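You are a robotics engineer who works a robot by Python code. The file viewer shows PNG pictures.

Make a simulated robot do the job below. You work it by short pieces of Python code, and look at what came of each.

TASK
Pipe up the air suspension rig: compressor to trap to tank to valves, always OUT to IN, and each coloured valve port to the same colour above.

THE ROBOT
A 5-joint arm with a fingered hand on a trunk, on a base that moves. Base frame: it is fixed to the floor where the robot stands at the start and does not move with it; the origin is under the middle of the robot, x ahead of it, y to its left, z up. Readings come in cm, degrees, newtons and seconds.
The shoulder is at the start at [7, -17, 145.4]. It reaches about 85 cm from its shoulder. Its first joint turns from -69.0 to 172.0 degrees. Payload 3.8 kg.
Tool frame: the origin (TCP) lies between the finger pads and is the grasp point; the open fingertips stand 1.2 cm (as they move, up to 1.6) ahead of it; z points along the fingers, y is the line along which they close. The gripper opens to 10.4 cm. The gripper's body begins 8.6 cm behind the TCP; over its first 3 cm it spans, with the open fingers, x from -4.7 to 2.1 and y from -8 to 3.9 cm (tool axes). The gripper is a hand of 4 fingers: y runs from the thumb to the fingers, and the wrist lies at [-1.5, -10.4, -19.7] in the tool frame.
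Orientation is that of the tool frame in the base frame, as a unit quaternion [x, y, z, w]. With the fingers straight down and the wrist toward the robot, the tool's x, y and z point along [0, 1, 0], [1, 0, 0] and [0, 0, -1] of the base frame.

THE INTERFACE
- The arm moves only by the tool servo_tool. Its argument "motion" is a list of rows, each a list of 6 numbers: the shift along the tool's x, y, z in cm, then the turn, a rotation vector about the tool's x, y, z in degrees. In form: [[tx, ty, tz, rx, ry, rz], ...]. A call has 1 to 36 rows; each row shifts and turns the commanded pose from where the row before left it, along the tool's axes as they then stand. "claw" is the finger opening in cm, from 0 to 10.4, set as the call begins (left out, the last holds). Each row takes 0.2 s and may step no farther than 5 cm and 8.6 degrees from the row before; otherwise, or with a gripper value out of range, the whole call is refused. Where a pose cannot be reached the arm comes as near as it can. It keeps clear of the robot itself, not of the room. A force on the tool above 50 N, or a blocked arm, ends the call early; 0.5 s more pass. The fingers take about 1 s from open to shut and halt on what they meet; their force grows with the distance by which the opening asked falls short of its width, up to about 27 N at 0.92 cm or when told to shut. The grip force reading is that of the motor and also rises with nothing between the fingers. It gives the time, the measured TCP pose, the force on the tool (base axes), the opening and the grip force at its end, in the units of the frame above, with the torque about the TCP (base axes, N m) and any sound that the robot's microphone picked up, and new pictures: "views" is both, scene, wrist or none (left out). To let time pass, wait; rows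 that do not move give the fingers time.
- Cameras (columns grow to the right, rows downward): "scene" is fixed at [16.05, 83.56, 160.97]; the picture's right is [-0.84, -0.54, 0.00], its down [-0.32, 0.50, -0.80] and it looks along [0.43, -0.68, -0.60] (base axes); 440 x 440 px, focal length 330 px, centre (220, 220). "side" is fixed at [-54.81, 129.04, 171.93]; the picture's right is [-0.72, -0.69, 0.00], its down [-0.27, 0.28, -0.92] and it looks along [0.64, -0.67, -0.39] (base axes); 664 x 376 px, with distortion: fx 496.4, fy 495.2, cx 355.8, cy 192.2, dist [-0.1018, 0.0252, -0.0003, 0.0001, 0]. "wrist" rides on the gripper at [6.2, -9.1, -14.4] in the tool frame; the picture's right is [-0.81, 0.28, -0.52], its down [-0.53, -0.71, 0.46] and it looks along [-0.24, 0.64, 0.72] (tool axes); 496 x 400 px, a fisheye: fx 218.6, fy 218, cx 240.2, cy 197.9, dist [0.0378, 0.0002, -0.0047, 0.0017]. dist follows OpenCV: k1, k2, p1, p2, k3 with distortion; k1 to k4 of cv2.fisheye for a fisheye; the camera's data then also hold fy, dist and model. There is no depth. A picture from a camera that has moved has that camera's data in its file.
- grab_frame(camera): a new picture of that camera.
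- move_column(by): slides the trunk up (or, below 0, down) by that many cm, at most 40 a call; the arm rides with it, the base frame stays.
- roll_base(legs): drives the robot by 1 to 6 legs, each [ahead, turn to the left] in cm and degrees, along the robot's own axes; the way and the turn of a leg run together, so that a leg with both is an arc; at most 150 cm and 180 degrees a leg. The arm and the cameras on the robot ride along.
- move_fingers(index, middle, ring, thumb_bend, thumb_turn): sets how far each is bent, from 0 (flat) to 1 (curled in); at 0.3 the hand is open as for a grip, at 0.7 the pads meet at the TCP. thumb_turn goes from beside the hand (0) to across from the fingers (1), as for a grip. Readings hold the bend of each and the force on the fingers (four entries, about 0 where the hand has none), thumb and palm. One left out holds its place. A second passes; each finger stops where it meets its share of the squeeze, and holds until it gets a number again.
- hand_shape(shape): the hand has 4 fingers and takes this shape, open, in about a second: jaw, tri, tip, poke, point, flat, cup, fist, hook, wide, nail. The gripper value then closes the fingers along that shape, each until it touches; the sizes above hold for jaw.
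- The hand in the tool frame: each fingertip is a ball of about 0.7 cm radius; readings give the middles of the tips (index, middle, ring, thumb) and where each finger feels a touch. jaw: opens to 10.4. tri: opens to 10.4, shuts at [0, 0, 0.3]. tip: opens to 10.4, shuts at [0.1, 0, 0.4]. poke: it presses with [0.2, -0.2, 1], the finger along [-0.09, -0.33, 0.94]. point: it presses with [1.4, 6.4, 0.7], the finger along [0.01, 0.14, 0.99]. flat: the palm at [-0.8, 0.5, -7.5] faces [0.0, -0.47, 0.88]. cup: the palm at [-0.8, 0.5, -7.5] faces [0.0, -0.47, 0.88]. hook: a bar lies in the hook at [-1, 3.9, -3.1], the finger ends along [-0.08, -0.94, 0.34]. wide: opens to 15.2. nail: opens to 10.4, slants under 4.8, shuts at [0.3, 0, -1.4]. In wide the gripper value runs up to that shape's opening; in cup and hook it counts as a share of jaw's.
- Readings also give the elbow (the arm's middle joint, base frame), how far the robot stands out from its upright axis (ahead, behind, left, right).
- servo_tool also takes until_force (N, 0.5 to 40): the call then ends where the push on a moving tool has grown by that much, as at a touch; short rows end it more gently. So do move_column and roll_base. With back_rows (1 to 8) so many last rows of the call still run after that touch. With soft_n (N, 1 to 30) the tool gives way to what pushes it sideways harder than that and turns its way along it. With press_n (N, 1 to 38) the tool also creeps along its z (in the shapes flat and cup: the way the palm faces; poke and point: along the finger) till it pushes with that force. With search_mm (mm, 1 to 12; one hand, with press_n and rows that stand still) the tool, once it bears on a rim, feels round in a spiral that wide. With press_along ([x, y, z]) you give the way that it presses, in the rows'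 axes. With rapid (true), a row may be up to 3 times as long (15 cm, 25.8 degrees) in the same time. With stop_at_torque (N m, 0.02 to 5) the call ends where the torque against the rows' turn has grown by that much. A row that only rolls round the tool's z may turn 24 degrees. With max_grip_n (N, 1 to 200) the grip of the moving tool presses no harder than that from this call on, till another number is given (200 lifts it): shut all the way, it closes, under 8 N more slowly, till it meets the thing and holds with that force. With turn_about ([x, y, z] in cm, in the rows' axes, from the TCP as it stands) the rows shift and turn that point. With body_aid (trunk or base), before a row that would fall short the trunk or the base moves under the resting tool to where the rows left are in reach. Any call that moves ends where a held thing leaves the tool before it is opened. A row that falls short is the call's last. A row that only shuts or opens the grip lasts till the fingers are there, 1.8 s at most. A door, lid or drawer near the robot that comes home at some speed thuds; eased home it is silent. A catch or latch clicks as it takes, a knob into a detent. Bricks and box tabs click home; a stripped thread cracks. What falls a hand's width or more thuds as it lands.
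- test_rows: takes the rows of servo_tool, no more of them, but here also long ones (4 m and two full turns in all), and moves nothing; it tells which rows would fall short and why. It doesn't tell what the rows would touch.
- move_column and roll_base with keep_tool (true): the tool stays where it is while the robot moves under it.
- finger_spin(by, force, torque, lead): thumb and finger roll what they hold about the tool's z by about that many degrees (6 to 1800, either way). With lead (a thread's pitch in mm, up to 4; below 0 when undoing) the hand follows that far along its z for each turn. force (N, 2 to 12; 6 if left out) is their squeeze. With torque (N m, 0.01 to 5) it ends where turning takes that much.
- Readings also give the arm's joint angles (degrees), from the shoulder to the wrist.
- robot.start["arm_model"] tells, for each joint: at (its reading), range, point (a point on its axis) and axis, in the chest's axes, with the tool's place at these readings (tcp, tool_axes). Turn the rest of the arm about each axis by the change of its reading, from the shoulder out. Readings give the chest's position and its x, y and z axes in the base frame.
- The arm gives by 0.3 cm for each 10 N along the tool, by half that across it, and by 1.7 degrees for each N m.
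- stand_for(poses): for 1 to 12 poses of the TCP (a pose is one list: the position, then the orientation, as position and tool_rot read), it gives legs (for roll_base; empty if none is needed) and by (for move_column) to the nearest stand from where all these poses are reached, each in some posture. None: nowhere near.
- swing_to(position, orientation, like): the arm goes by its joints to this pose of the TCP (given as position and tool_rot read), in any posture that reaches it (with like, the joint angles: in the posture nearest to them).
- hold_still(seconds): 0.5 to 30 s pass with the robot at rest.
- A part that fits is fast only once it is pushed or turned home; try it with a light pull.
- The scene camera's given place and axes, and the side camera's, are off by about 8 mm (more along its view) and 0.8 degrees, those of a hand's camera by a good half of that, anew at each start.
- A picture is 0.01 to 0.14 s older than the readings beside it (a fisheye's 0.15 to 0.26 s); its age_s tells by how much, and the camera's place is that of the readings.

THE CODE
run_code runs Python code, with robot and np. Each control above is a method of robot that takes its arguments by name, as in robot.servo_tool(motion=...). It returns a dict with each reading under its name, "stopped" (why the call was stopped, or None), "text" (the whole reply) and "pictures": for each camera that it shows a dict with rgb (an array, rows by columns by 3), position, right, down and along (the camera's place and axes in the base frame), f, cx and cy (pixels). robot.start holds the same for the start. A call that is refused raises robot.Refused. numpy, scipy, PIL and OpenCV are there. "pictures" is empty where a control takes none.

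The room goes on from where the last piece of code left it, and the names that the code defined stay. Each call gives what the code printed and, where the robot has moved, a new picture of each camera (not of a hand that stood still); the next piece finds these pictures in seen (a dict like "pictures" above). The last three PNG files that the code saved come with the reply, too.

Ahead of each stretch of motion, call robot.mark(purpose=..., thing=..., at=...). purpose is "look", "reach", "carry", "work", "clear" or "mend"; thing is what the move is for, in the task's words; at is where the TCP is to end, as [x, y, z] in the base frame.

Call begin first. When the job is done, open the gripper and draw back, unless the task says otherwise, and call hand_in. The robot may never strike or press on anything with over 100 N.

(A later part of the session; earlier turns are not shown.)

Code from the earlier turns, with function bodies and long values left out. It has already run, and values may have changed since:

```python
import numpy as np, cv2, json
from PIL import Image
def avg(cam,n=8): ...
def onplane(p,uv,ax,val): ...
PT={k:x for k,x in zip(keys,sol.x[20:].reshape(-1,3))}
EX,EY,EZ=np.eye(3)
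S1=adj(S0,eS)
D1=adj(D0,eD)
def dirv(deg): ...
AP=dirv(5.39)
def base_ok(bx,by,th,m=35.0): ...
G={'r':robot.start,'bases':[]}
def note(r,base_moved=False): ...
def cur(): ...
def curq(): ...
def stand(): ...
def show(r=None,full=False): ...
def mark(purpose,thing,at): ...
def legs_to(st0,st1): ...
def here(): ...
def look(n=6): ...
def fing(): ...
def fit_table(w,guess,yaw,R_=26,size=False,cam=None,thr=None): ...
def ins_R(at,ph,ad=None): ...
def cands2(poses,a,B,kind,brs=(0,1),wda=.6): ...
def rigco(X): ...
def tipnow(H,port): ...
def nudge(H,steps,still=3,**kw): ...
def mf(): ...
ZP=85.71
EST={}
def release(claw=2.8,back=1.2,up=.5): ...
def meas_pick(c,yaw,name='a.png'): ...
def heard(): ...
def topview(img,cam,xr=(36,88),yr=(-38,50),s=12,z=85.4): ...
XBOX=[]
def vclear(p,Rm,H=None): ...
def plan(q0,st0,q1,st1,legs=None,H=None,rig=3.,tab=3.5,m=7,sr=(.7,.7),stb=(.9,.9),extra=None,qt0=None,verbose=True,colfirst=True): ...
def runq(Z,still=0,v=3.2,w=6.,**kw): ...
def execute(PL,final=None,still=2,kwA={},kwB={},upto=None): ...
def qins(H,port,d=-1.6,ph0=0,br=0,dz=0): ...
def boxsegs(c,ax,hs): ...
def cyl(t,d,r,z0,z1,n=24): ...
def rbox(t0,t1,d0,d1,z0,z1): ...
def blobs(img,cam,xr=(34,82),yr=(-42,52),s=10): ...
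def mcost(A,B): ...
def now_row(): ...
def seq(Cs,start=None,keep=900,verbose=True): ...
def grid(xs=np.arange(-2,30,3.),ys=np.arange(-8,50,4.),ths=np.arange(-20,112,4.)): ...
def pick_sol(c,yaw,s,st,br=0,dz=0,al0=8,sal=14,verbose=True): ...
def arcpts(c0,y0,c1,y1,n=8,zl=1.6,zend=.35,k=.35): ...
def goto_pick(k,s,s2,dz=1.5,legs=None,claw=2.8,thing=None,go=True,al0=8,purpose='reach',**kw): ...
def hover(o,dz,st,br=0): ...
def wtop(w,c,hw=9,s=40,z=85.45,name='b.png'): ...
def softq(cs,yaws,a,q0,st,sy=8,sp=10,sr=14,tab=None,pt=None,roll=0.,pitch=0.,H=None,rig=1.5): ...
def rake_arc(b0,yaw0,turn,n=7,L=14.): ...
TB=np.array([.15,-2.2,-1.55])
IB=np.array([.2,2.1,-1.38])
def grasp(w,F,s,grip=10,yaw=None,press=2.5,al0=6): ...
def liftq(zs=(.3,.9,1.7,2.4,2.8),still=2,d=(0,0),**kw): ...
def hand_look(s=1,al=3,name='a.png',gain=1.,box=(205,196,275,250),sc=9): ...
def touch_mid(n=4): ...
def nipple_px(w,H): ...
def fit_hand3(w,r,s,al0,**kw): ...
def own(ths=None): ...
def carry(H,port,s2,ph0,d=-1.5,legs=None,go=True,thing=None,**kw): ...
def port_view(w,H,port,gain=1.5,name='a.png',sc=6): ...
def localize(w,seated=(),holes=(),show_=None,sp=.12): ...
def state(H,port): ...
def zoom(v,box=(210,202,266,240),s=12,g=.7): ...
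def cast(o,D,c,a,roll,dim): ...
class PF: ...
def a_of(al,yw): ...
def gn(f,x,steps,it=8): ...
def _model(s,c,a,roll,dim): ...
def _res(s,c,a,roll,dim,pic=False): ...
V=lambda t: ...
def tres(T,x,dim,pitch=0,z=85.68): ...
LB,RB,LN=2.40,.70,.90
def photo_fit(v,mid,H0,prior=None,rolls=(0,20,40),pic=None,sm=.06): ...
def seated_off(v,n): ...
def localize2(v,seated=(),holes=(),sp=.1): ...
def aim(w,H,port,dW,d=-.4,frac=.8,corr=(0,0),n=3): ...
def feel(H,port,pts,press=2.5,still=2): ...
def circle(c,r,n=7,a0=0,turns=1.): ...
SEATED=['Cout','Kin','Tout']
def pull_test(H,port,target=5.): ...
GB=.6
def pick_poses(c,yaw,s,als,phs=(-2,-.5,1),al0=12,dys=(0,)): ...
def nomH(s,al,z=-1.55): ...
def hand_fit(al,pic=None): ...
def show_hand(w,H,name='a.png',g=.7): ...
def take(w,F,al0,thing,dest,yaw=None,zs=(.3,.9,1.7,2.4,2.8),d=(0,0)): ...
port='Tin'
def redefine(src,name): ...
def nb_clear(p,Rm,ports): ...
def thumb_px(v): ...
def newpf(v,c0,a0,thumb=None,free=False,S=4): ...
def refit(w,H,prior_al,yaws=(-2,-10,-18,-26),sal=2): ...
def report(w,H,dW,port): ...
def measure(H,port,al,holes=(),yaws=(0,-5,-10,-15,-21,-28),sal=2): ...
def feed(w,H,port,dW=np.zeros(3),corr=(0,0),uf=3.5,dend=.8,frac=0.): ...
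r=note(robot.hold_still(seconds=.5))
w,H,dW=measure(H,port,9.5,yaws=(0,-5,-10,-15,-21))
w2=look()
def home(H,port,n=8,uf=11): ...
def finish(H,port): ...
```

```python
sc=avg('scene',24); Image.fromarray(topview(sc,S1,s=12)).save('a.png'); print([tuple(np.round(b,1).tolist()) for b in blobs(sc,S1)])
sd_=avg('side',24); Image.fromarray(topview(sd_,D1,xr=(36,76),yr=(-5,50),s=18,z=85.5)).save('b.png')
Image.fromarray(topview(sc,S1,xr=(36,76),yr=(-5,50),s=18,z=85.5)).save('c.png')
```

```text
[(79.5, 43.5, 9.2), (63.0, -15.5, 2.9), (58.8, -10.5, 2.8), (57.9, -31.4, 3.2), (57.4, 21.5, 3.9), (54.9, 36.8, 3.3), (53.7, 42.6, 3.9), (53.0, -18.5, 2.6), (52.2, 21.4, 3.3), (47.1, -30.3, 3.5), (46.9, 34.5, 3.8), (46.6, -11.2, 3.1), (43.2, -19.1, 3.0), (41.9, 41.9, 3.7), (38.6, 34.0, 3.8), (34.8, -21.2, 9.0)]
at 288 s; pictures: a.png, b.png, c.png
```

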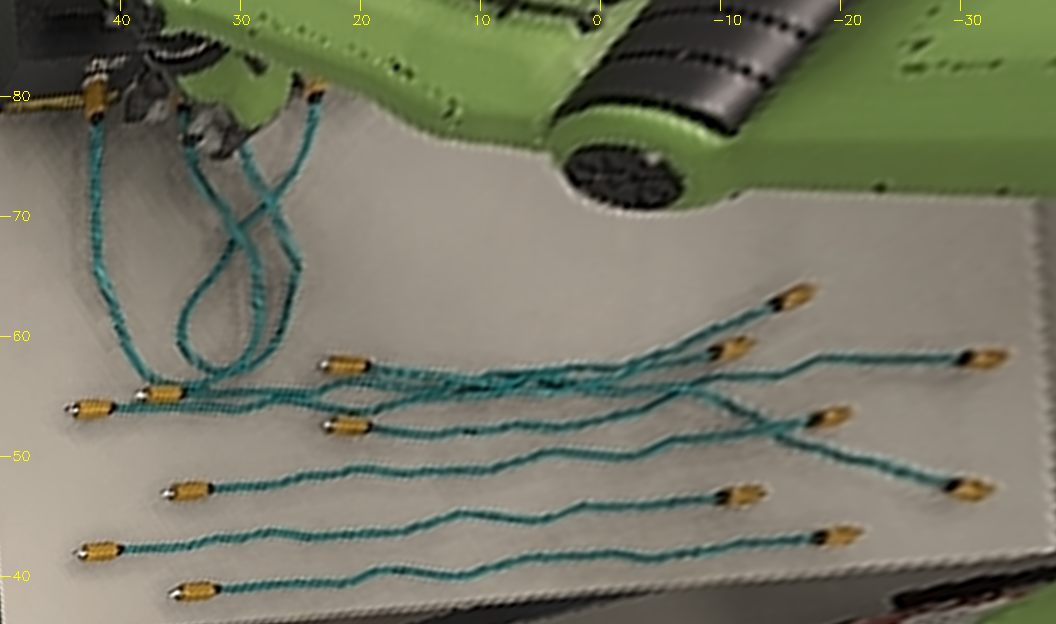

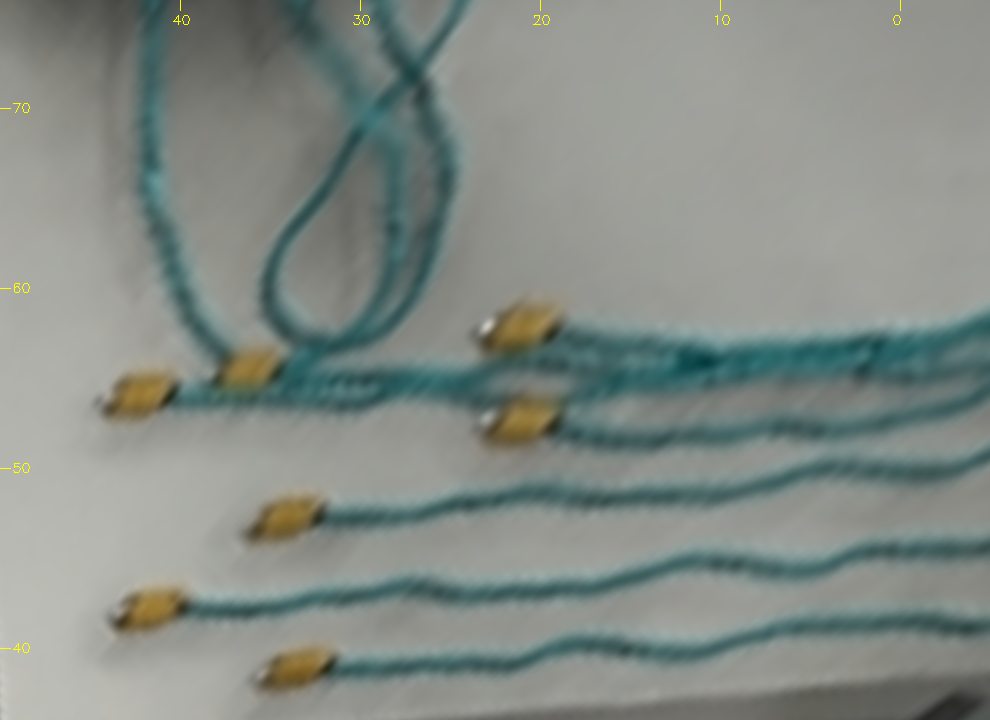

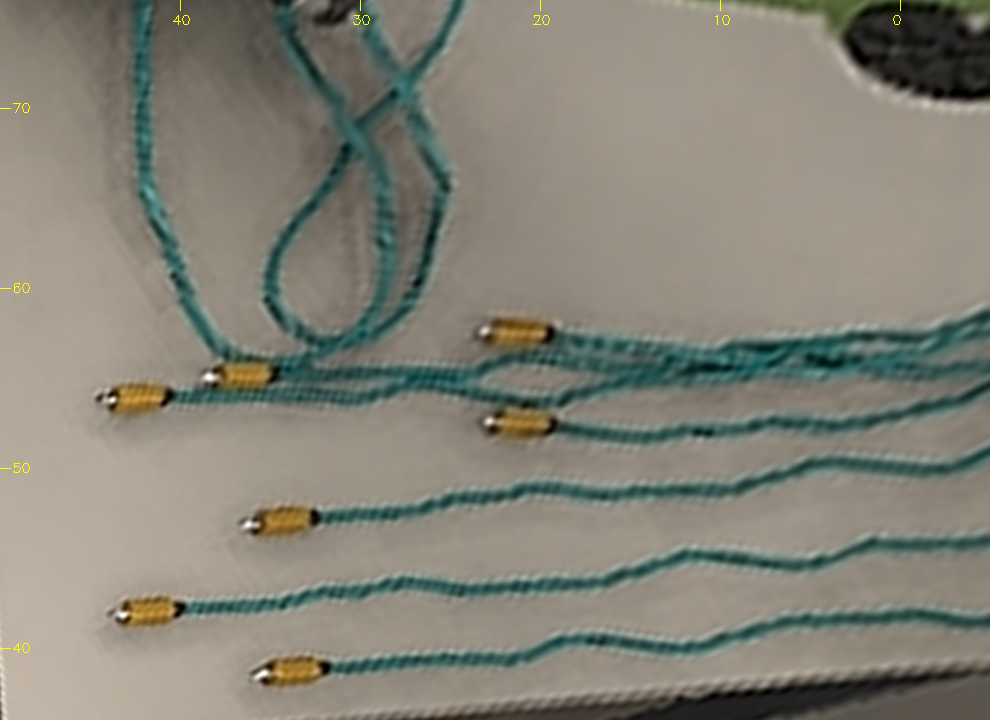

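```python
HANDPTS=np.array([[.35,.85,-1.35],[.25,-1.3,-1.52],[.2,-3.35,-1.5],[.4,2.6,-2.6],[.6,4.6,-4.6],[-.9,1,-3.1],[-2.6,1,-3.8],[-2.6,3,-4.6],[-3.8,3,-8.6],[-3.8,-2,-10.],[1.3,3,-8.6],[6.4,-9.6,-15.],[-1.5,-10.4,-19.7],[0,-4.6,-6.5],[4.,-8.6,-14.8],[-1.2,-7.3,-14.],[0,-4.1,-3.8],[1.,-1.5,-10.8]])
HANDR=np.array([.65,.7,.78,.8,.9,.75,.75,.8,.9,1.,1.,1.45,4.,1.4,.7,3.8,.95,1.2])
def boxes():
    return np.array([[-30.3,2.7,0,9,85,90.0],[-29,-3,3.3,6,90,92.7],[-38.2,5.7,0,9,97.9,102.1],[-38,5.5,.8,8,102.1,109],[10.,24,0,9,85,90.0],[10.5,24,1,9,90,98.5],[25.4,33.6,0,9,85,90.0],[27,32,1.8,8,90,97.2],[35.,46,0,9,85,90.0],[35.3,46,1.5,8,90,99.3],[-39,48,9,11,85,111.6]])
def nomH(s,al,z=-1.42,yw=-5):
    a=a_of(al,yw)*[s,1,1]; return dict(a=a,tip=np.array([.34,-.17,z])+a*(LB/2+LN+GB-.1),al=al)
def clear_pts(p,Rm): cr,ct=vclear(p[None],Rm[None]); return 'rig %.2f (pt %d) table %.2f (pt %d)'%(cr.min(),cr.argmin(),ct.min(),ct.argmin())
for al_ in (8,13,18):
    Hn=nomH(1,al_)
    for ph_ in (-22,-25,-28,-31):
        Rm=ins_R(Hn['a'],ph_); print(al_,ph_,clear_pts(PT['Vblue']+1.1*AP-Rm@Hn['tip'],Rm),'cam',np.round(rigco(PT['Vblue']+1.1*AP-Rm@Hn['tip']+Rm@HANDPTS[11]),1))
def vposes(H,port,phs=(-27,-28.5,-30)):
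    return [(PT[port]+.4*AP-Rm@H['tip'],Rm,H.get('al',0),ph,((ph+28.5)/2.5)**2) for ph in phs for Rm in [ins_R(H['a'],ph)]]
B=grid(xs=np.arange(4,32,3.),ys=np.arange(-8,34,3.),ths=np.arange(0,100,4.)); Hn=nomH(1,13)
Cs=[cands2(pick_poses(np.array([70,-9.5,ZP]),-26,1,(12,16),al0=15),dirv(-26),B,'pick',brs=(0,)),cands2(vposes(Hn,'Vblue'),AP,B,'ins',brs=(0,),wda=1.)]
print([len(c_) for c_ in Cs],[round(c_[:,7].min(),1) for c_ in Cs]); o=seq(Cs)
for n in ('Vyellow','Vorange','Vred','Vpurple'):
    C=cands2(vposes(Hn,n),AP,B,'ins',brs=(0,),wda=1.); K=C[C[:,7]<1]; print(n,len(K),np.round(C[C[:,7].argmin()],1),'x',K[:,0].min() if len(K) else None,'y',(K[:,1].min(),K[:,1].max()) if len(K) else None)
```

```text
8 -22 rig -0.99 (pt 11) table 0.66 (pt 2) cam [-13.8   3.4  97.4]
8 -25 rig -0.26 (pt 11) table 0.50 (pt 2) cam [-13.3   3.4  96.7]
8 -28 rig 0.50 (pt 11) table 0.35 (pt 2) cam [-12.9   3.4  95.9]
8 -31 rig 0.59 (pt 2) table 0.20 (pt 2) cam [-12.4   3.4  95.2]
13 -22 rig -1.23 (pt 11) table 0.64 (pt 2) cam [-13.6   2.2  97.7]
13 -25 rig -0.48 (pt 11) table 0.49 (pt 2) cam [-13.1   2.2  96.9]
13 -28 rig 0.29 (pt 11) table 0.34 (pt 2) cam [-12.6   2.2  96.2]
13 -31 rig 0.60 (pt 2) table 0.19 (pt 2) cam [-12.2   2.2  95.4]
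18 -22 rig -1.36 (pt 11) table 0.63 (pt 2) cam [-13.4   0.9  97.8]
18 -25 rig -0.61 (pt 11) table 0.48 (pt 2) cam [-12.9   0.9  97.1]
18 -28 rig 0.17 (pt 11) table 0.33 (pt 2) cam [-12.4   0.9  96.3]
18 -31 rig 0.60 (pt 2) table 0.18 (pt 2) cam [-12.    0.9  95.5]
[577, 908] [np.float64(0.1), np.float64(0.2)]
total 9.3
[[ 10.    7.   44.  144.5  12.   -0.5   0.    0.2  13.3  29.8  48.4 -91.1 149.3  -0.4]
 [ 19.   16.   52.  136.9  13.  -28.5   0.    1.9 -20.   51.6  54.1 -78.5 141.9  -1.3]]
Vyellow 96 [ 25.   10.   60.  141.2  13.  -28.5   0.    0.2 -27.4  43.6  67.8 -92.6 153.3  -0.3] x 19.0 y (np.float64(-8.0), np.float64(13.0))
Vorange 63 [ 25.   13.   64.  143.4  13.  -28.5   0.    0.3 -26.5  40.8  61.8 -89.6 155.6  -0.2] x 19.0 y (np.float64(-5.0), np.float64(13.0))
Vred 34 [ 25.   13.   68.  144.7  13.  -28.5   0.    0.4 -24.2  38.3  60.1 -92.  157.1  -0.2] x 19.0 y (np.float64(1.0), np.float64(16.0))
Vpurple 16 [ 22.   13.   72.  145.4  13.  -28.5   0.    0.5 -17.3  37.9  50.5 -90.2 155.4  -0.6] x 19.0 y (np.float64(7.0), np.float64(16.0))
at 288 s; pictures: none, as the robot has not moved
```

```python
def vposes(H,port,phs=(-28.5,-30,-31)):
    return [(PT[port]+.4*AP-Rm@H['tip'],Rm,H.get('al',0),ph,((ph+30)/2.)**2) for ph in phs for Rm in [ins_R(H['a'],ph)]]
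for sxy in ((19,8),(20,12),(22,10),(25,10)):
    Bs=np.array([(*sxy,t) for t in np.arange(-10,100,2.)]); Bs=Bs[base_ok(*Bs.T)]
    print(sxy,Bs[:,2].min(),Bs[:,2].max(),[(n,)+tuple(np.round(C[C[:,7].argmin()][[2,3,7,13]],1).tolist()) for n in('Vblue','Vorange','Vpurple') for C in [cands2(vposes(Hn,n),AP,Bs,'ins',brs=(0,),wda=1.)] if len(C)])
    for yw in (-35,-20):
        for x in (74,68,62,56):
            row=[]
            for y in (-5,-12,-19,-26):
                C=cands2(pick_poses(np.array([x,y,ZP]),yw,1,(8,14,20),al0=15),dirv(yw),Bs,'pick',brs=(0,)); row.append('   --     ' if not len(C) else '%3d/%3d:%.1f'%tuple(C[C[:,7].argmin()][[2,3,7]]))
            print('   yaw',yw,'x',x,*row)
```

```text
(19, 8) -10.0 98.0 [('Vblue', 58.0, 137.8, 1.4, -1.1), ('Vorange', 66.0, 140.5, 0.9, -0.9), ('Vpurple', 74.0, 142.8, 1.1, -0.9)]
   yaw -35 x 74  40/146:0.9  40/146:0.4  34/144:0.1  28/141:0.1
   yaw -35 x 68  40/147:1.7  34/147:0.9  34/147:0.3  28/146:0.1
   yaw -35 x 62    --       34/146:2.0  28/146:0.9  26/145:0.1
   yaw -35 x 56    --       34/146:3.1  28/146:1.2  22/147:0.3
   yaw -20 x 74  48/145:0.3  44/147:0.1  36/144:0.1  28/140:0.1
   yaw -20 x 68  44/147:1.0  44/147:0.3  38/147:0.1  32/147:0.1
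   yaw -20 x 62  46/146:1.9  40/147:0.6  36/144:0.3  32/147:0.1
   yaw -20 x 56    --       42/147:1.3  34/146:0.4  28/142:0.2
(20, 12) -10.0 98.0 [('Vblue', 56.0, 138.1, 1.3, -1.1), ('Vorange', 62.0, 139.5, 0.7, -0.8), ('Vpurple', 72.0, 143.4, 0.7, -0.8)]
   yaw -35 x 74  38/146:0.5  36/145:0.2  32/145:0.1  26/142:0.1
   yaw -35 x 68  36/147:1.5  32/147:0.4  30/146:0.1  24/144:0.1
   yaw -35 x 62  36/147:2.8  30/147:1.3  28/145:0.5  24/147:0.1
   yaw -35 x 56    --       32/147:1.6  24/146:0.7  20/144:0.1
   yaw -20 x 74  46/147:0.2  40/146:0.1  32/143:0.1  26/141:0.1
   yaw -20 x 68  42/147:0.5  40/147:0.2  34/147:0.1  28/146:0.1
   yaw -20 x 62  42/146:1.3  36/146:0.4  32/144:0.1  28/147:0.1
   yaw -20 x 56  46/147:2.0  38/146:0.7  30/146:0.3  26/145:0.1
(22, 10) -10.0 98.0 [('Vblue', 58.0, 139.6, 0.7, -0.8), ('Vorange', 66.0, 142.2, 0.4, -0.6), ('Vpurple', 74.0, 144.7, 0.6, -0.6)]
   yaw -35 x 74  38/147:1.1  34/146:0.4  32/145:0.1  26/142:0.1
   yaw -35 x 68  38/146:2.5  32/147:1.1  28/147:0.3  26/146:0.1
   yaw -35 x 62    --       32/147:1.8  26/146:0.8  24/146:0.1
   yaw -35 x 56    --       34/146:2.8  26/147:1.0  20/147:0.3
   yaw -20 x 74  44/147:0.3  42/147:0.1  36/146:0.1  28/143:0.1
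   yaw -20 x 68  44/147:0.8  38/147:0.3  36/147:0.1  30/147:0.1
   yaw -20 x 62  46/147:1.7  38/147:0.8  32/147:0.3  30/147:0.1
   yaw -20 x 56    --       42/146:1.3  34/147:0.4  24/140:0.1
(25, 10) -10.0 90.0 [('Vblue', 58.0, 140.3, 0.3, -0.4), ('Vorange', 66.0, 142.7, 0.4, -0.2), ('Vpurple', 76.0, 146.8, 0.8, -0.3)]
   yaw -35 x 74  38/146:1.8  32/146:1.0  32/146:0.2  26/145:0.1
   yaw -35 x 68    --       32/147:1.3  26/147:0.7  24/145:0.1
   yaw -35 x 62    --       32/146:2.5  26/146:0.9  24/146:0.3
   yaw -35 x 56    --         --       26/146:1.3  20/147:0.3
   yaw -20 x 74  48/147:0.8  42/147:0.2  36/147:0.1  30/146:0.1
   yaw -20 x 68  44/147:1.3  38/146:0.5  34/144:0.1  30/147:0.1
   yaw -20 x 62  48/147:2.3  40/146:0.9  32/146:0.3  26/143:0.1
   yaw -20 x 56    --       42/144:2.4  34/145:0.6  26/146:0.3
at 288 s; pictures: none, as the robot has not moved
```

```python
def rake_plan(c,yaw,turn,st,L=15.5,zb=86.0,gap=1.75,along=.1,q0=None,hy0=None,verbose=True):
    b0=np.r_[c[:2],zb]+along*dirv(yaw)-1.36*dirv(yaw+90); n=max(3,int(round(turn/6)))
    arc=rake_arc(b0,yaw,turn,n,L); s0=b0-(gap-1.36)*dirv(yaw+90); cs=np.vstack([s0+[0,0,2.4],s0+[0,0,.9],s0+[0,0,.1],arc]); yE=yaw+turn+3
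    hy0=min(yE,max(yaw+45,-34)) if hy0 is None else hy0; yaws=np.r_[[hy0]*3,np.linspace(hy0,yE,n)]
    if q0 is None: q0=np.array([8,27,58,-95,152.])
    for i in range(2): Z,cost=softq(cs,yaws,a_of(14,0),q0,st,sy=4,sp=7,sr=2.5,pt=IB,tab=.2,roll=np.r_[[-6]*3,np.linspace(-5,0,n)]); q0=Z[1]
    if verbose: print('rake cost %.1f'%cost); print(np.round(G['sq'][[0,2,n//2+2,-1]],1))
    return Z[1:],cost,arc[-1]+1.36*dirv(yaw+turn+90)-along*dirv(yaw+turn)
st=stand(); k='3R'; c_,y_=EST[k]
for th in (30,34,38,42):
    for h in (145,147.5):
        s2=np.array([21,10.5,th,h]); Z,cost,ce=rake_plan(c_,y_,38,s2,verbose=False); o=pick_sol(ce,y_+40,1,s2,al0=15,verbose=False); print(th,h,round(cost,1),np.round(ce,1),o and (round(o['al']),round(o['ph'],1),round(o['cost'],1),np.round(o['q'])))
print(legs_to(st,np.array([21,10.5,36,146])))
```

```text
30 145 12.4 [70.  -8.4 86. ] (-6, np.float64(-0.2), np.float64(3.0), array([  10.,   21.,   62., -105.,  134.]))
30 147.5 15.5 [70.  -8.4 86. ] (-9, np.float64(-0.1), np.float64(2.1), array([ 14.,  20.,  51., -99., 132.]))
34 145 9.4 [70.  -8.4 86. ] (2, np.float64(-0.4), np.float64(1.7), array([   3.,   23.,   70., -103.,  143.]))
34 147.5 10.3 [70.  -8.4 86. ] (0, np.float64(-0.3), np.float64(1.0), array([  6.,  22.,  61., -98., 142.]))
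38 145 12.2 [70.  -8.4 86. ] (9, np.float64(-0.5), np.float64(1.0), array([  -3.,   25.,   75., -101.,  152.]))
38 147.5 9.9 [70.  -8.4 86. ] (7, np.float64(-0.4), np.float64(0.4), array([ -1.,  24.,  67., -97., 150.]))
42 145 27.8 [70.  -8.4 86. ] (15, np.float64(-0.5), np.float64(1.2), array([ -9.,  27.,  78., -99., 160.]))
42 147.5 19.1 [70.  -8.4 86. ] (13, np.float64(-0.5), np.float64(0.5), array([ -6.,  26.,  70., -95., 158.]))
[[0.0, 41.09], [-13.62, 0.0], [0.0, -73.6]]
at 288 s; pictures: none, as the robot has not moved
```

```python
import inspect
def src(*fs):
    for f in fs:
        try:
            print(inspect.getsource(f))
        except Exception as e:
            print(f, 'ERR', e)
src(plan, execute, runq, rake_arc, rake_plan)
```

```text
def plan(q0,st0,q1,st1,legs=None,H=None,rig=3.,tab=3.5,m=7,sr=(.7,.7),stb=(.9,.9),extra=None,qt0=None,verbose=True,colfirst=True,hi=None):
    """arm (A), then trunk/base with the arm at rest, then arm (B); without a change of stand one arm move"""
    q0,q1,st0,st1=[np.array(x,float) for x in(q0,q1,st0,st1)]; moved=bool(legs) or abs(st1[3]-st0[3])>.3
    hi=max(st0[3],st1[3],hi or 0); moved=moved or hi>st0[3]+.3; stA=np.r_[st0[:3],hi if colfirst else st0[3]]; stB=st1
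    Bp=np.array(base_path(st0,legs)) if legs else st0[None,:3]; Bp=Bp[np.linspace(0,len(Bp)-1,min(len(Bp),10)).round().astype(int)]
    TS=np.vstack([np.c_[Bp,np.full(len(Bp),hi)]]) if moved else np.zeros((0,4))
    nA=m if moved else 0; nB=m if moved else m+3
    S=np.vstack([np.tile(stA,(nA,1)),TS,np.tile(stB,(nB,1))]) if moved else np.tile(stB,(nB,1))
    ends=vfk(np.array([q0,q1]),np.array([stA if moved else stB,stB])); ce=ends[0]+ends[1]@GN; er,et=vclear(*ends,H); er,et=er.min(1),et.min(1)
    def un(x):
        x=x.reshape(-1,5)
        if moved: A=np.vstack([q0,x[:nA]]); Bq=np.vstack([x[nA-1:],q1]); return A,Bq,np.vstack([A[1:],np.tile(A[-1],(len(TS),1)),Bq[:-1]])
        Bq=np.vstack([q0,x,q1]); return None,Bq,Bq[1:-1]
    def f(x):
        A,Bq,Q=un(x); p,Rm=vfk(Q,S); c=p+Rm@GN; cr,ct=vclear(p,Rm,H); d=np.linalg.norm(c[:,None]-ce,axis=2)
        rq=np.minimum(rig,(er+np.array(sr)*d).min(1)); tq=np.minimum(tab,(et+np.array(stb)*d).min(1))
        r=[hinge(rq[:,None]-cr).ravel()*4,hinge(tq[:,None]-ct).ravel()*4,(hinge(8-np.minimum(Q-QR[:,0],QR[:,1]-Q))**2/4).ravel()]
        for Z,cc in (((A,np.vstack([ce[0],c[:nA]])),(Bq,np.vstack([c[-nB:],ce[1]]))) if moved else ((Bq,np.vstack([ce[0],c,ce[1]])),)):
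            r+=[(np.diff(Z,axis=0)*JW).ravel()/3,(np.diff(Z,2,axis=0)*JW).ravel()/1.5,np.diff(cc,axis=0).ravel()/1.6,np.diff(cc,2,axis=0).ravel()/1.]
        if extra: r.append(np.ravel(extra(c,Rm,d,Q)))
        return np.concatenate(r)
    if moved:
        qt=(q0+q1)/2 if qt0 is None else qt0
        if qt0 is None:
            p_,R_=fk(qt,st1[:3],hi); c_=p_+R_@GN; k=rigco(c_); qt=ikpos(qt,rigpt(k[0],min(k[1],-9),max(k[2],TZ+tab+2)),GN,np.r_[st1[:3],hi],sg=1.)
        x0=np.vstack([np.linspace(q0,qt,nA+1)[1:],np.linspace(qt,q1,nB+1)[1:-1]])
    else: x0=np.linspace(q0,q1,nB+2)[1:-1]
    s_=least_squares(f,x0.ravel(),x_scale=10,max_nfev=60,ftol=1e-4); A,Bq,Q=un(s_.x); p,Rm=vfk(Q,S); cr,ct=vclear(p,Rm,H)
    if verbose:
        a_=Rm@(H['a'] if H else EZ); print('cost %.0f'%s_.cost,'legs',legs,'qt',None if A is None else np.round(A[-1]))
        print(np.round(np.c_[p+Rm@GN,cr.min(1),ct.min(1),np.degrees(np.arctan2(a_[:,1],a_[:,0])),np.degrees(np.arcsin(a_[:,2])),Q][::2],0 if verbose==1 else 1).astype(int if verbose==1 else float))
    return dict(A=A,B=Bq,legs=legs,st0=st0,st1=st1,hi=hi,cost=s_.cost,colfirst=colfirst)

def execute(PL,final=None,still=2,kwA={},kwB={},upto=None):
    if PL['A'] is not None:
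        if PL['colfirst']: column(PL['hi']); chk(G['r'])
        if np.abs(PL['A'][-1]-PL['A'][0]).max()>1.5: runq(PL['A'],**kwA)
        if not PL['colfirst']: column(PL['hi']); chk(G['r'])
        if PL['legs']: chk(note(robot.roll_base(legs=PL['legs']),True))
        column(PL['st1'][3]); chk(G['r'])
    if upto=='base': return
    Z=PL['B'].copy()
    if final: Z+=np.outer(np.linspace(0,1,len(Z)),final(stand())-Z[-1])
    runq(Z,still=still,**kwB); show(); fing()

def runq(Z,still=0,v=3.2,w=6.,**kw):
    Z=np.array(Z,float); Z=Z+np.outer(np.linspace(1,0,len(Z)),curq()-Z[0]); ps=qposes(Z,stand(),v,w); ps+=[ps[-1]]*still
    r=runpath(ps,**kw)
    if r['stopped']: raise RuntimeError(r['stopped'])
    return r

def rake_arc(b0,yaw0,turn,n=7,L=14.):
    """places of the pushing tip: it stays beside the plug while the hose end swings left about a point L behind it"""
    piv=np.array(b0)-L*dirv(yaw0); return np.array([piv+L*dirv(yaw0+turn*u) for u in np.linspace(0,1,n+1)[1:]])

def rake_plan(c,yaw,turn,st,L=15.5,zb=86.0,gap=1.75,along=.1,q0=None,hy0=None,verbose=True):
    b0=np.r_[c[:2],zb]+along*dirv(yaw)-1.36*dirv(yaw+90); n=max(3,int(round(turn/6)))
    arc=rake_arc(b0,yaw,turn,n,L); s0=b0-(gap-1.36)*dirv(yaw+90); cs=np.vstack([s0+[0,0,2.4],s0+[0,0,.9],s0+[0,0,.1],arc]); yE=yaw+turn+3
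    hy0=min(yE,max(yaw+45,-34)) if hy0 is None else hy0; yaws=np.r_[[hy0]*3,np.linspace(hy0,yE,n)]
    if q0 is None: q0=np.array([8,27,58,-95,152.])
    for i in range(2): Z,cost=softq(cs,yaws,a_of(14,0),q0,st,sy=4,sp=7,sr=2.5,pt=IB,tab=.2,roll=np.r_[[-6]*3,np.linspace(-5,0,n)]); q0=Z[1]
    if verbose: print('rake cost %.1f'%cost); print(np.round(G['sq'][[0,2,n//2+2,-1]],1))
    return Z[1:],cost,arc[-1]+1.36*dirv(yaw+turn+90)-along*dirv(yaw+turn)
at 288 s; pictures: none, as the robot has not moved
```

```python
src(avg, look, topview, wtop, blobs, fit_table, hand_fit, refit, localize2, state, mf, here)
sc=avg('scene',8) if 1 else None
print(type(sc))
```

```text
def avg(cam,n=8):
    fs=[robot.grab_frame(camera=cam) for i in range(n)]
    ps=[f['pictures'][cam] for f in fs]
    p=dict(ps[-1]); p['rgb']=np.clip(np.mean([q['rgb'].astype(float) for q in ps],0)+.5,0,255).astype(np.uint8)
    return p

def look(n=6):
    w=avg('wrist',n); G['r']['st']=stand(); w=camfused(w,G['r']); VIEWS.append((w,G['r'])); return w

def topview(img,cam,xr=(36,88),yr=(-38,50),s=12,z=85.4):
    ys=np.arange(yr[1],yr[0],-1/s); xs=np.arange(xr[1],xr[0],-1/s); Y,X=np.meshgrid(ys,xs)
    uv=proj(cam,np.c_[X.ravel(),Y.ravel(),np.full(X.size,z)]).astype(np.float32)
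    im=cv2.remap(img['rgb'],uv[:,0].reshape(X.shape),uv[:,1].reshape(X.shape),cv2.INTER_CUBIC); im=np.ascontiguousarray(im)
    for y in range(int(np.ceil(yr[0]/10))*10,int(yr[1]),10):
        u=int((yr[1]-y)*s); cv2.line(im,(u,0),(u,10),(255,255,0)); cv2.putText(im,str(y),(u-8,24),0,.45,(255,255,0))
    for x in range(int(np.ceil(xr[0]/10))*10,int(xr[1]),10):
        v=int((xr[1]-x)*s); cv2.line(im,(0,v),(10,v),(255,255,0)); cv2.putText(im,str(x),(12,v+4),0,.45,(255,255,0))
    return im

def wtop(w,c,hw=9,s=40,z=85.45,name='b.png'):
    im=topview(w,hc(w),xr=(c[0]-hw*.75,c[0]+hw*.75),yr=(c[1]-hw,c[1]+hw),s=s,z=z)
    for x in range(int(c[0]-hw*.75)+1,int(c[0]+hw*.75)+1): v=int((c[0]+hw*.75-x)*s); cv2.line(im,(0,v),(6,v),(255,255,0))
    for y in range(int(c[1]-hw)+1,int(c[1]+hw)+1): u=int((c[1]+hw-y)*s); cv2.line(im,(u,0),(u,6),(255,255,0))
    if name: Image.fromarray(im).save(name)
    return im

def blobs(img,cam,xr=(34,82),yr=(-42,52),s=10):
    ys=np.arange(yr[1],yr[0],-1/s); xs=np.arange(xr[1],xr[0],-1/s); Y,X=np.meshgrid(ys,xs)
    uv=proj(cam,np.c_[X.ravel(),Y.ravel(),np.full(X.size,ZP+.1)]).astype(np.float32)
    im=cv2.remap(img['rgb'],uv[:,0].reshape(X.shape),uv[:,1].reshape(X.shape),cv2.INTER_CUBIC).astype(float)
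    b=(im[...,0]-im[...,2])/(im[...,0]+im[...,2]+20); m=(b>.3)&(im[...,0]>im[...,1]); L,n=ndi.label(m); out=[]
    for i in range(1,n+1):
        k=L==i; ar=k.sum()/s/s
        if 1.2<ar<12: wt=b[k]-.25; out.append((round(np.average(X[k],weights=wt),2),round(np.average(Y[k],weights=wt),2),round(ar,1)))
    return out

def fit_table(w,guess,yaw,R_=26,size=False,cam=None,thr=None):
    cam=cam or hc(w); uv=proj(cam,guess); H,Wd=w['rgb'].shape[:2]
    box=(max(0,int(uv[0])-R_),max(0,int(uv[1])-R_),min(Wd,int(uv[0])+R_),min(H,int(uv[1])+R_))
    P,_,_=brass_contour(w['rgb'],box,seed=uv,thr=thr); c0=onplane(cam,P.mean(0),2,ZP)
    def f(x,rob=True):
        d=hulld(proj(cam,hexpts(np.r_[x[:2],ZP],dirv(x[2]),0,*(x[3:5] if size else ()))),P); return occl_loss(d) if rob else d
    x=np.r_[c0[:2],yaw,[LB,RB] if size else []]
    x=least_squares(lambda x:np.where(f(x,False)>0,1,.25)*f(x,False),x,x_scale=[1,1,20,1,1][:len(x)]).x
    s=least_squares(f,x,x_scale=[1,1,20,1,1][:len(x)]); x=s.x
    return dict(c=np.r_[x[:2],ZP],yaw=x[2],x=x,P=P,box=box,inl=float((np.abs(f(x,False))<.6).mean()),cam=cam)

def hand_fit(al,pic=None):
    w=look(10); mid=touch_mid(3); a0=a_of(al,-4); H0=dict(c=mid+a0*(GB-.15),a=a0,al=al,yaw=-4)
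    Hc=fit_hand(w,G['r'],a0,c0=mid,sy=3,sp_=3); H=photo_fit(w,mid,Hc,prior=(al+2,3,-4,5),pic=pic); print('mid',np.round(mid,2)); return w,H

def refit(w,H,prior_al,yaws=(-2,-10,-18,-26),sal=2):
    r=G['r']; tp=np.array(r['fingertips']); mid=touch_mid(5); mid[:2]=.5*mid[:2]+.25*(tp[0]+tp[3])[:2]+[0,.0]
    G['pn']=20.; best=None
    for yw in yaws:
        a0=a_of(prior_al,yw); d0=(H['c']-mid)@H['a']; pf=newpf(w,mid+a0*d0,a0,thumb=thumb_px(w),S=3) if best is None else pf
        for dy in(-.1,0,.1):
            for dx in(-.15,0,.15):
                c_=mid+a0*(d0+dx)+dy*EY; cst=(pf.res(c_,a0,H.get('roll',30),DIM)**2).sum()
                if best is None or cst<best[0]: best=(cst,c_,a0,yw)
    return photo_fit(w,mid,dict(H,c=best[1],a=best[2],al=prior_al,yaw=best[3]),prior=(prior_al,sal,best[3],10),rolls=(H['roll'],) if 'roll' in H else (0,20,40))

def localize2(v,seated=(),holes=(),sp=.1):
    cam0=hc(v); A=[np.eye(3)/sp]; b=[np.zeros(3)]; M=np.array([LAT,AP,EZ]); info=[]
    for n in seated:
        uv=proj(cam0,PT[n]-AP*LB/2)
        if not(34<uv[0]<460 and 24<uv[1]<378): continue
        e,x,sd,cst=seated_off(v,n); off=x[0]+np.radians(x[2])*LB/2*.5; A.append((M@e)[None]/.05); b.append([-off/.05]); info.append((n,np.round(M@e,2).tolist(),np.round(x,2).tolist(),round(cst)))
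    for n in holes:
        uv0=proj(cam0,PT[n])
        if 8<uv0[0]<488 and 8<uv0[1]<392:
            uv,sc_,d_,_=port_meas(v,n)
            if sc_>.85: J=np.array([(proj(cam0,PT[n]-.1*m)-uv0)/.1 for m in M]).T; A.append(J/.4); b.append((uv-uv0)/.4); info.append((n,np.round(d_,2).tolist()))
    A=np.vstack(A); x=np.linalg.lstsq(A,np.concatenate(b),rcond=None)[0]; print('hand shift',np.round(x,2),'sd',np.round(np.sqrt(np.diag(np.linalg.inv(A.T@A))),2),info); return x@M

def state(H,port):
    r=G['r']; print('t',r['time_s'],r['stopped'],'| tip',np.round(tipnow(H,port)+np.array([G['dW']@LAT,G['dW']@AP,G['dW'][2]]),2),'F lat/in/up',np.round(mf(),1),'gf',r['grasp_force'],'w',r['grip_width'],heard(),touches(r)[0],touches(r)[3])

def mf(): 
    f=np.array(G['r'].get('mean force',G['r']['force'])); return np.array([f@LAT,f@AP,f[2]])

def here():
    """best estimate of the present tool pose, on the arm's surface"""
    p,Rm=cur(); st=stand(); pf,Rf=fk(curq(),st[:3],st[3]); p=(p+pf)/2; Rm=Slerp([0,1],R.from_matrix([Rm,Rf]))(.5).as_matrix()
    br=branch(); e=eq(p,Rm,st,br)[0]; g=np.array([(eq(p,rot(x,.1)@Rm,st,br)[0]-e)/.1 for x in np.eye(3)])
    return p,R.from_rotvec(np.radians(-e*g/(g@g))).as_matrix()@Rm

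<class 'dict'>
at 288 s; pictures: none, as the robot has not moved
```

```python
sd=avg('side',8)
Image.fromarray(topview(sc,S1,xr=(34,92),yr=(-42,52),s=11)).save('a.png')
Image.fromarray(cv2.resize(sc['rgb'],None,fx=2,fy=2,interpolation=cv2.INTER_CUBIC)).save('b.png')
Image.fromarray(cv2.resize(sd['rgb'],None,fx=1.6,fy=1.6,interpolation=cv2.INTER_CUBIC)).save('c.png')
print(blobs(sc,S1)); print(EST); print(stand(),curq())
```

```text
[(np.float64(79.47), np.float64(43.47), np.float64(9.2)), (np.float64(63.04), np.float64(-15.51), np.float64(2.9)), (np.float64(58.82), np.float64(-10.48), np.float64(2.8)), (np.float64(57.86), np.float64(-31.39), np.float64(3.2)), (np.float64(57.4), np.float64(21.48), np.float64(3.9)), (np.float64(54.94), np.float64(36.72), np.float64(3.2)), (np.float64(53.74), np.float64(42.54), np.float64(3.9)), (np.float64(53.03), np.float64(-18.56), np.float64(2.6)), (np.float64(52.23), np.float64(21.35), np.float64(3.4)), (np.float64(47.06), np.float64(-30.28), np.float64(3.4)), (np.float64(46.93), np.float64(34.5), np.float64(3.9)), (np.float64(46.56), np.float64(-11.26), np.float64(3.1)), (np.float64(43.24), np.float64(-19.1), np.float64(3.0)), (np.float64(41.91), np.float64(41.89), np.float64(3.7)), (np.float64(38.61), np.float64(33.95), np.float64(3.8)), (np.float64(34.76), np.float64(-21.18), np.float64(9.0))]
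{'1L': (array([73.4 , 27.03, 85.7 ]), np.float64(92.28478149924511)), '1R': (array([74.31, 32.46, 85.71]), np.float64(75.00225440240136)), '2L': (array([67.47, 37.5 , 85.71]), np.float64(94.90054397954152)), '2R': (array([71.1 ,  6.2 , 85.71]), -32.0), '3L': (array([57.95, 36.4 , 85.71]), 85.0), '3R': (array([ 63.25, -15.85,  85.71]), -66.0), '4L': (array([53.95, 42.5 , 85.7 ]), np.float64(95.67519766037347)), '4R': (array([ 59.  , -10.8 ,  85.71]), -76.0), '5L': (array([57.35, 21.5 , 85.71]), 90.0), '5R': (array([ 47.31, -30.66,  85.68]), np.float64(-108.53018641037198)), '6L': (array([52.5 , 21.19, 85.7 ]), np.float64(96.03888306093958)), '6R': (array([ 58.08, -31.59,  85.69]), np.float64(-83.96111693906043)), '7L': (array([47.09, 34.41, 85.7 ]), np.float64(96.55330925674613)), '7R': (array([ 53.2 , -18.75,  85.71]), np.float64(-83.44669074325388)), '8L': (array([42.03, 41.86, 85.7 ]), np.float64(95.0689279863966)), '8R': (array([ 46.77, -11.58,  85.71]), np.float64(-84.93107201360341)), '9L': (array([38.75, 33.83, 85.71]), np.float64(94.94881651338208)), '9R': (array([ 43.37, -19.56,  85.68]), np.float64(-85.05118348661793))}
[ 16.43  23.33  68.51 144.88] [ 19.8  28.6  44.9 -97.9 151.1]
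at 288 s; pictures: a.png, b.png, c.png
```

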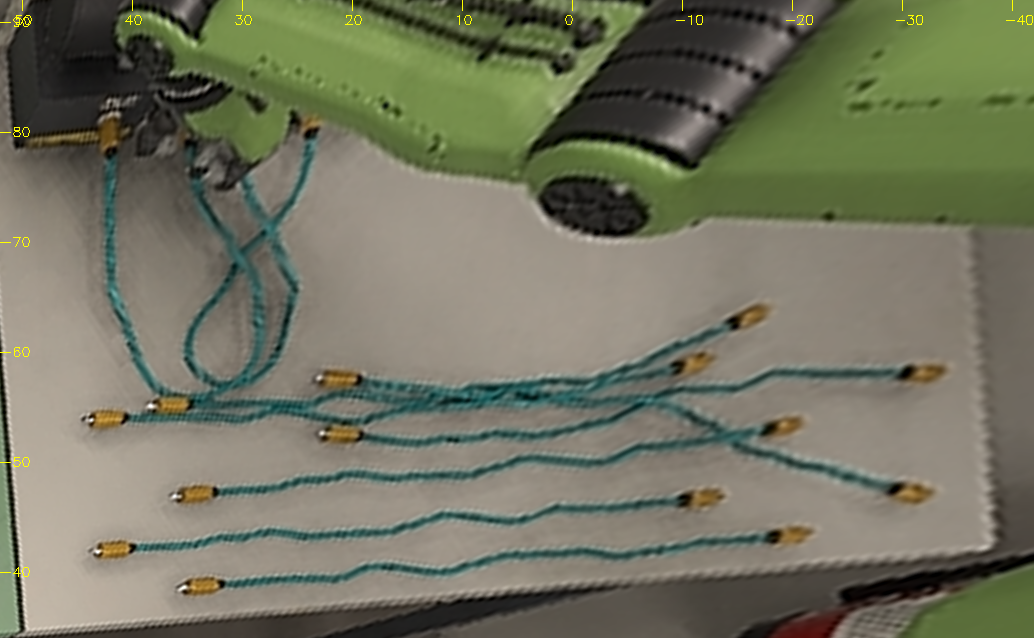

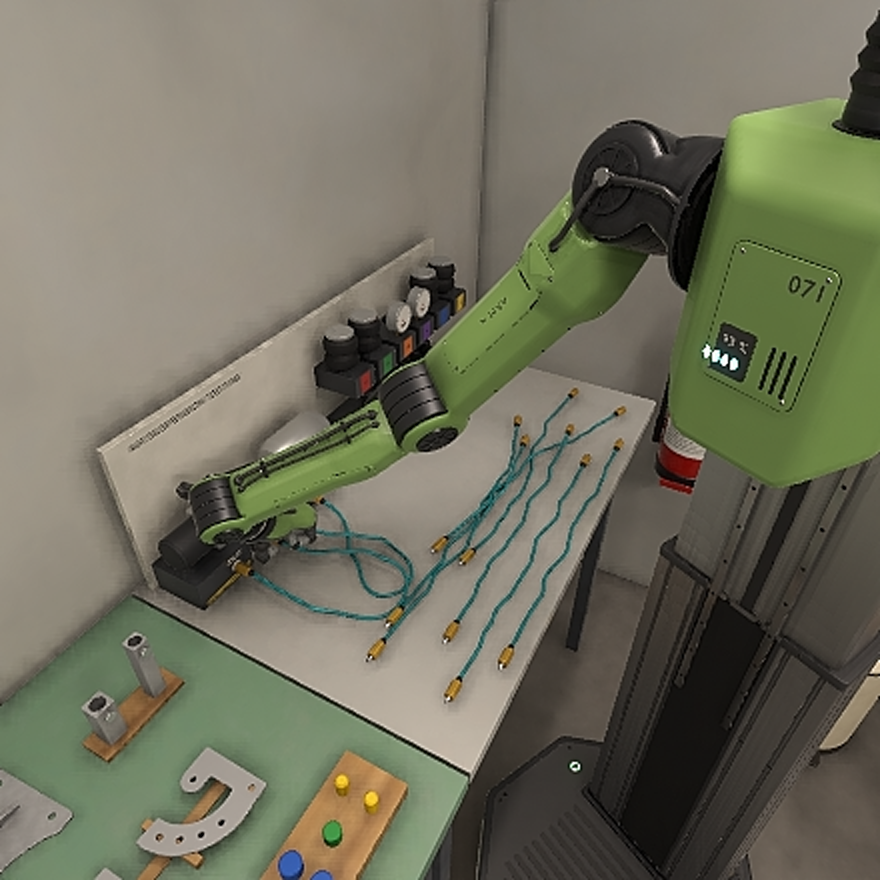

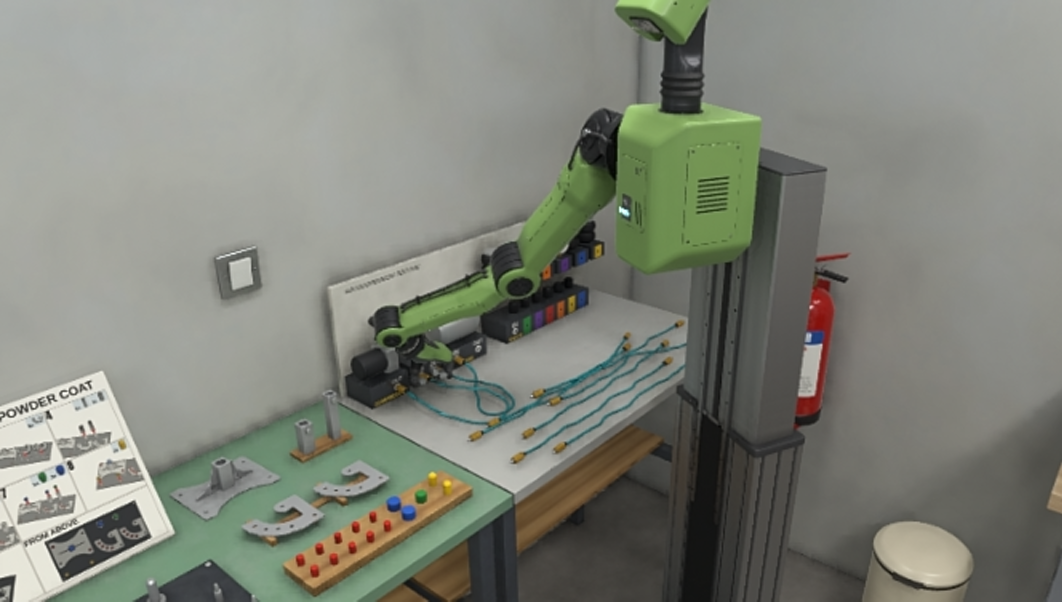

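```python
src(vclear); print(XBOX)
st0=stand(); 
for s2 in ([21,10.5,38,147.5],[19,10.5,38,147.5],[17,10.5,36,147],[15,11,34,146]):
    s2=np.array(s2,float); print(s2,legs_to(st0,s2),base_ok(*s2[:3,None]))
    Z,cost,cE=rake_plan(*EST['3R'],38,s2); print(cE); o=pick_sol(cE,-28,1,s2,al0=14)
```

```text
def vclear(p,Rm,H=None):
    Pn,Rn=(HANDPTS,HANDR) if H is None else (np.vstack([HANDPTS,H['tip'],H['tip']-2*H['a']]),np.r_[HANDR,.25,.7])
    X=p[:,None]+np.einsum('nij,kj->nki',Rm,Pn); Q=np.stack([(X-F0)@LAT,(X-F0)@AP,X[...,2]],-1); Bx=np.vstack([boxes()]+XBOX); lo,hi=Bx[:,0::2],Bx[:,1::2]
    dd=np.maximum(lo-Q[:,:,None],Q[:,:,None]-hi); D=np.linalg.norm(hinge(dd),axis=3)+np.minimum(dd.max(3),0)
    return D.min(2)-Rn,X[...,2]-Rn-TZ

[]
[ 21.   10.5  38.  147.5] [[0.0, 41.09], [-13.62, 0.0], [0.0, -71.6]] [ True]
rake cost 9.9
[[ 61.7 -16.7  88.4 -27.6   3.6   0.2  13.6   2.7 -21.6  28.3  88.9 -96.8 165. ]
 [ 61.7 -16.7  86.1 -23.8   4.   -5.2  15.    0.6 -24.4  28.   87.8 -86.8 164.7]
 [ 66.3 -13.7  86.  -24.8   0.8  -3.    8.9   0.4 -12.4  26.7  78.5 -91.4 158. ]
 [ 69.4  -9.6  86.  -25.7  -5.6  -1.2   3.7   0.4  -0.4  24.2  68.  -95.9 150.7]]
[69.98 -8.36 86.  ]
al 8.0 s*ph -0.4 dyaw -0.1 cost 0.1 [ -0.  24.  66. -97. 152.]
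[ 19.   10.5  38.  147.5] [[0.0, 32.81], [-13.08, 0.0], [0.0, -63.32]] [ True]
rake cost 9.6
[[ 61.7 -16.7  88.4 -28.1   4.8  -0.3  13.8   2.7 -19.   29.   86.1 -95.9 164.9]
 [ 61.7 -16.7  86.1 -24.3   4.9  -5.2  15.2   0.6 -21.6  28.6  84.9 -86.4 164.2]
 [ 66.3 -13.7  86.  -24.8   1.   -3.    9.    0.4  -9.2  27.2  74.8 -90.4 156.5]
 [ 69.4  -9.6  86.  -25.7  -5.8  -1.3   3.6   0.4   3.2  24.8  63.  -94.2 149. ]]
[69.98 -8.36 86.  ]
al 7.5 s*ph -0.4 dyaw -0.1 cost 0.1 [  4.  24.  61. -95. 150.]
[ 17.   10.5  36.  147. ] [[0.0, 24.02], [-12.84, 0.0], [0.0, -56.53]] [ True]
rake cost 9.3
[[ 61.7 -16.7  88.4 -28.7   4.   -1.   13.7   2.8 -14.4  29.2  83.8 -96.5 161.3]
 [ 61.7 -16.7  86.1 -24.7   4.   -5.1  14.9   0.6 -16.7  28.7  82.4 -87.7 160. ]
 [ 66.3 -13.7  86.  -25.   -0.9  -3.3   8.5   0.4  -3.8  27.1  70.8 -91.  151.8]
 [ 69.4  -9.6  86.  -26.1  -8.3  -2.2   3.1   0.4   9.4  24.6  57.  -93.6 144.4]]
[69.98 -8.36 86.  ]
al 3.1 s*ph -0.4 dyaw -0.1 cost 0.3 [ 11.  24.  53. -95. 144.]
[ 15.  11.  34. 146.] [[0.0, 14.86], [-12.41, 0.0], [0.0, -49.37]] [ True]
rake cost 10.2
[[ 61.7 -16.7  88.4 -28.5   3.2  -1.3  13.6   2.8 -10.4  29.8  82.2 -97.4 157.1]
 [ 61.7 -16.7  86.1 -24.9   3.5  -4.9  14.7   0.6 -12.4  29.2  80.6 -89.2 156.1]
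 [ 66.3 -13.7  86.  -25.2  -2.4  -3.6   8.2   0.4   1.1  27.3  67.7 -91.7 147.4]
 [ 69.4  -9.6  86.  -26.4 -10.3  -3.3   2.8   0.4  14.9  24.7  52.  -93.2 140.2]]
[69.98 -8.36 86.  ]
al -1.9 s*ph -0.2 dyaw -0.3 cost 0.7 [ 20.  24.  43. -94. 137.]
at 288 s; pictures: none, as the robot has not moved
```

```python
for uv in ((52,372),(76,340),(130,420),(185,400)): print(np.round(rigco(onplane(S1,np.array(uv,float),2,85.)),1),np.round(onplane(S1,np.array(uv,float),2,85.),1))
XBOX[:]=[np.array([[53,140,-60,30,60,99.]])]
s2=np.array([20.5,10.5,38,147.5]); legs=legs_to(stand(),s2)
Z,cost,cE=rake_plan(*EST['3R'],38,s2)
PL=plan(curq(),stand(),Z[0],s2,legs,tab=5)
```

```text
[66.3 -3.9 85. ] [73.1 70.6 85. ]
[57.4 -2.2 85. ] [75.5 61.9 85. ]
[ 65.7 -27.3  85. ] [49.8 68.  85. ]
[ 56.7 -35.4  85. ] [42.5 58.3 85. ]
rake cost 9.8
[[ 61.7 -16.7  88.4 -27.7   3.9   0.1  13.7   2.7 -21.   28.5  88.2 -96.6 165. ]
 [ 61.7 -16.7  86.1 -24.    4.2  -5.2  15.    0.6 -23.7  28.2  87.1 -86.7 164.6]
 [ 66.3 -13.7  86.  -24.8   0.9  -3.    8.9   0.4 -11.7  26.8  77.6 -91.2 157.7]
 [ 69.4  -9.6  86.  -25.7  -5.6  -1.2   3.7   0.4   0.4  24.4  66.8 -95.5 150.3]]
cost 62 legs [[0.0, 39.09], [-13.46, 0.0], [0.0, -69.59]] qt [ -29.   37.   98. -108.  152.]
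[[  76   33   91    3    5  -25  -78   13   30   53 -101  151]
 [  74   28   92    5    5  -33  -75    0   32   69 -105  151]
 [  71   22   93   10    6  -35  -73  -15   34   84 -107  151]
 [  67   17   95   13    8  -38  -72  -29   37   98 -108  152]
 [  67   30   95   12    8  -24  -72  -29   37   98 -108  152]
 [  60   49   95    3    8    1  -72  -29   37   98 -108  152]
 [  69   26   95   10    8  -13  -72  -29   37   98 -108  152]
 [  71    3   95   10    8  -40  -72  -29   37   98 -108  152]
 [  61  -21   95   15    8  -69  -72  -29   37   98 -108  152]
 [  62  -20   94   15    8  -62  -72  -28   36   97 -106  154]
 [  62  -18   93   14    6  -48  -72  -25   34   95 -104  159]
 [  63  -16   91   14    5  -37  -72  -23   31   92 -101  162]]
at 288 s; pictures: none, as the robot has not moved
```

```python
mark('reach','right end of the third hose',np.r_[EST['3R'][0][:2],87.])
execute(PL,lambda st: rake_plan(*EST['3R'],38,st,verbose=False)[0][0])
print(stand())
w,F=meas_pick(*EST['3R']); wtop(w,F['c'],hw=12,s=30)
print(IB,TB,np.array(G['r']['fingertips']))
```

```text
rows 9 clear [2.12 4.97] every row is in reach
rows 8 clear [13.69  2.72] every row is in reach
t 300.2 stop None p [ 62.87 -15.01  87.14] F [0.6, -0.3, 0.8] T [0.01, -0.01, -0.02] w 2.88 gf 0.1 q [-21.   28.7  88.3 -96.4 164.9] st [ 20.31  10.64  37.8  147.42] fkerr [ 0.02 -0.08  0.11] [ 0.04 -0.14  0.08]
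   > mean force: [0.01, 0.21, -0.22]
   > joints allow a turn about the tool's z of: [0.0, 0.0]
ff [0.0, 0.1, 0.0, 0.1, 0.0, 0.0] tips [[0.19, 2.04, -1.25], [-0.77, -0.45, -4.77], [-2.53, -0.74, -5.45], [0.16, -2.16, -1.57]] bend [0.7, 0.93, 0.95, 0.5, 1.0]
[ 20.31  10.64  37.8  147.42]
plug [ 62.88 -16.07  85.71] moved [-0.37 -0.22  0.  ] yaw -65.7 inl 0.65
[ 0.2   2.1  -1.38] [ 0.15 -2.2  -1.55] [[ 0.19  2.04 -1.25]
 [-0.77 -0.45 -4.77]
 [-2.53 -0.74 -5.45]
 [ 0.16 -2.16 -1.57]]
at 300 s; pictures: scene, wrist, side, a.png, b.png
```

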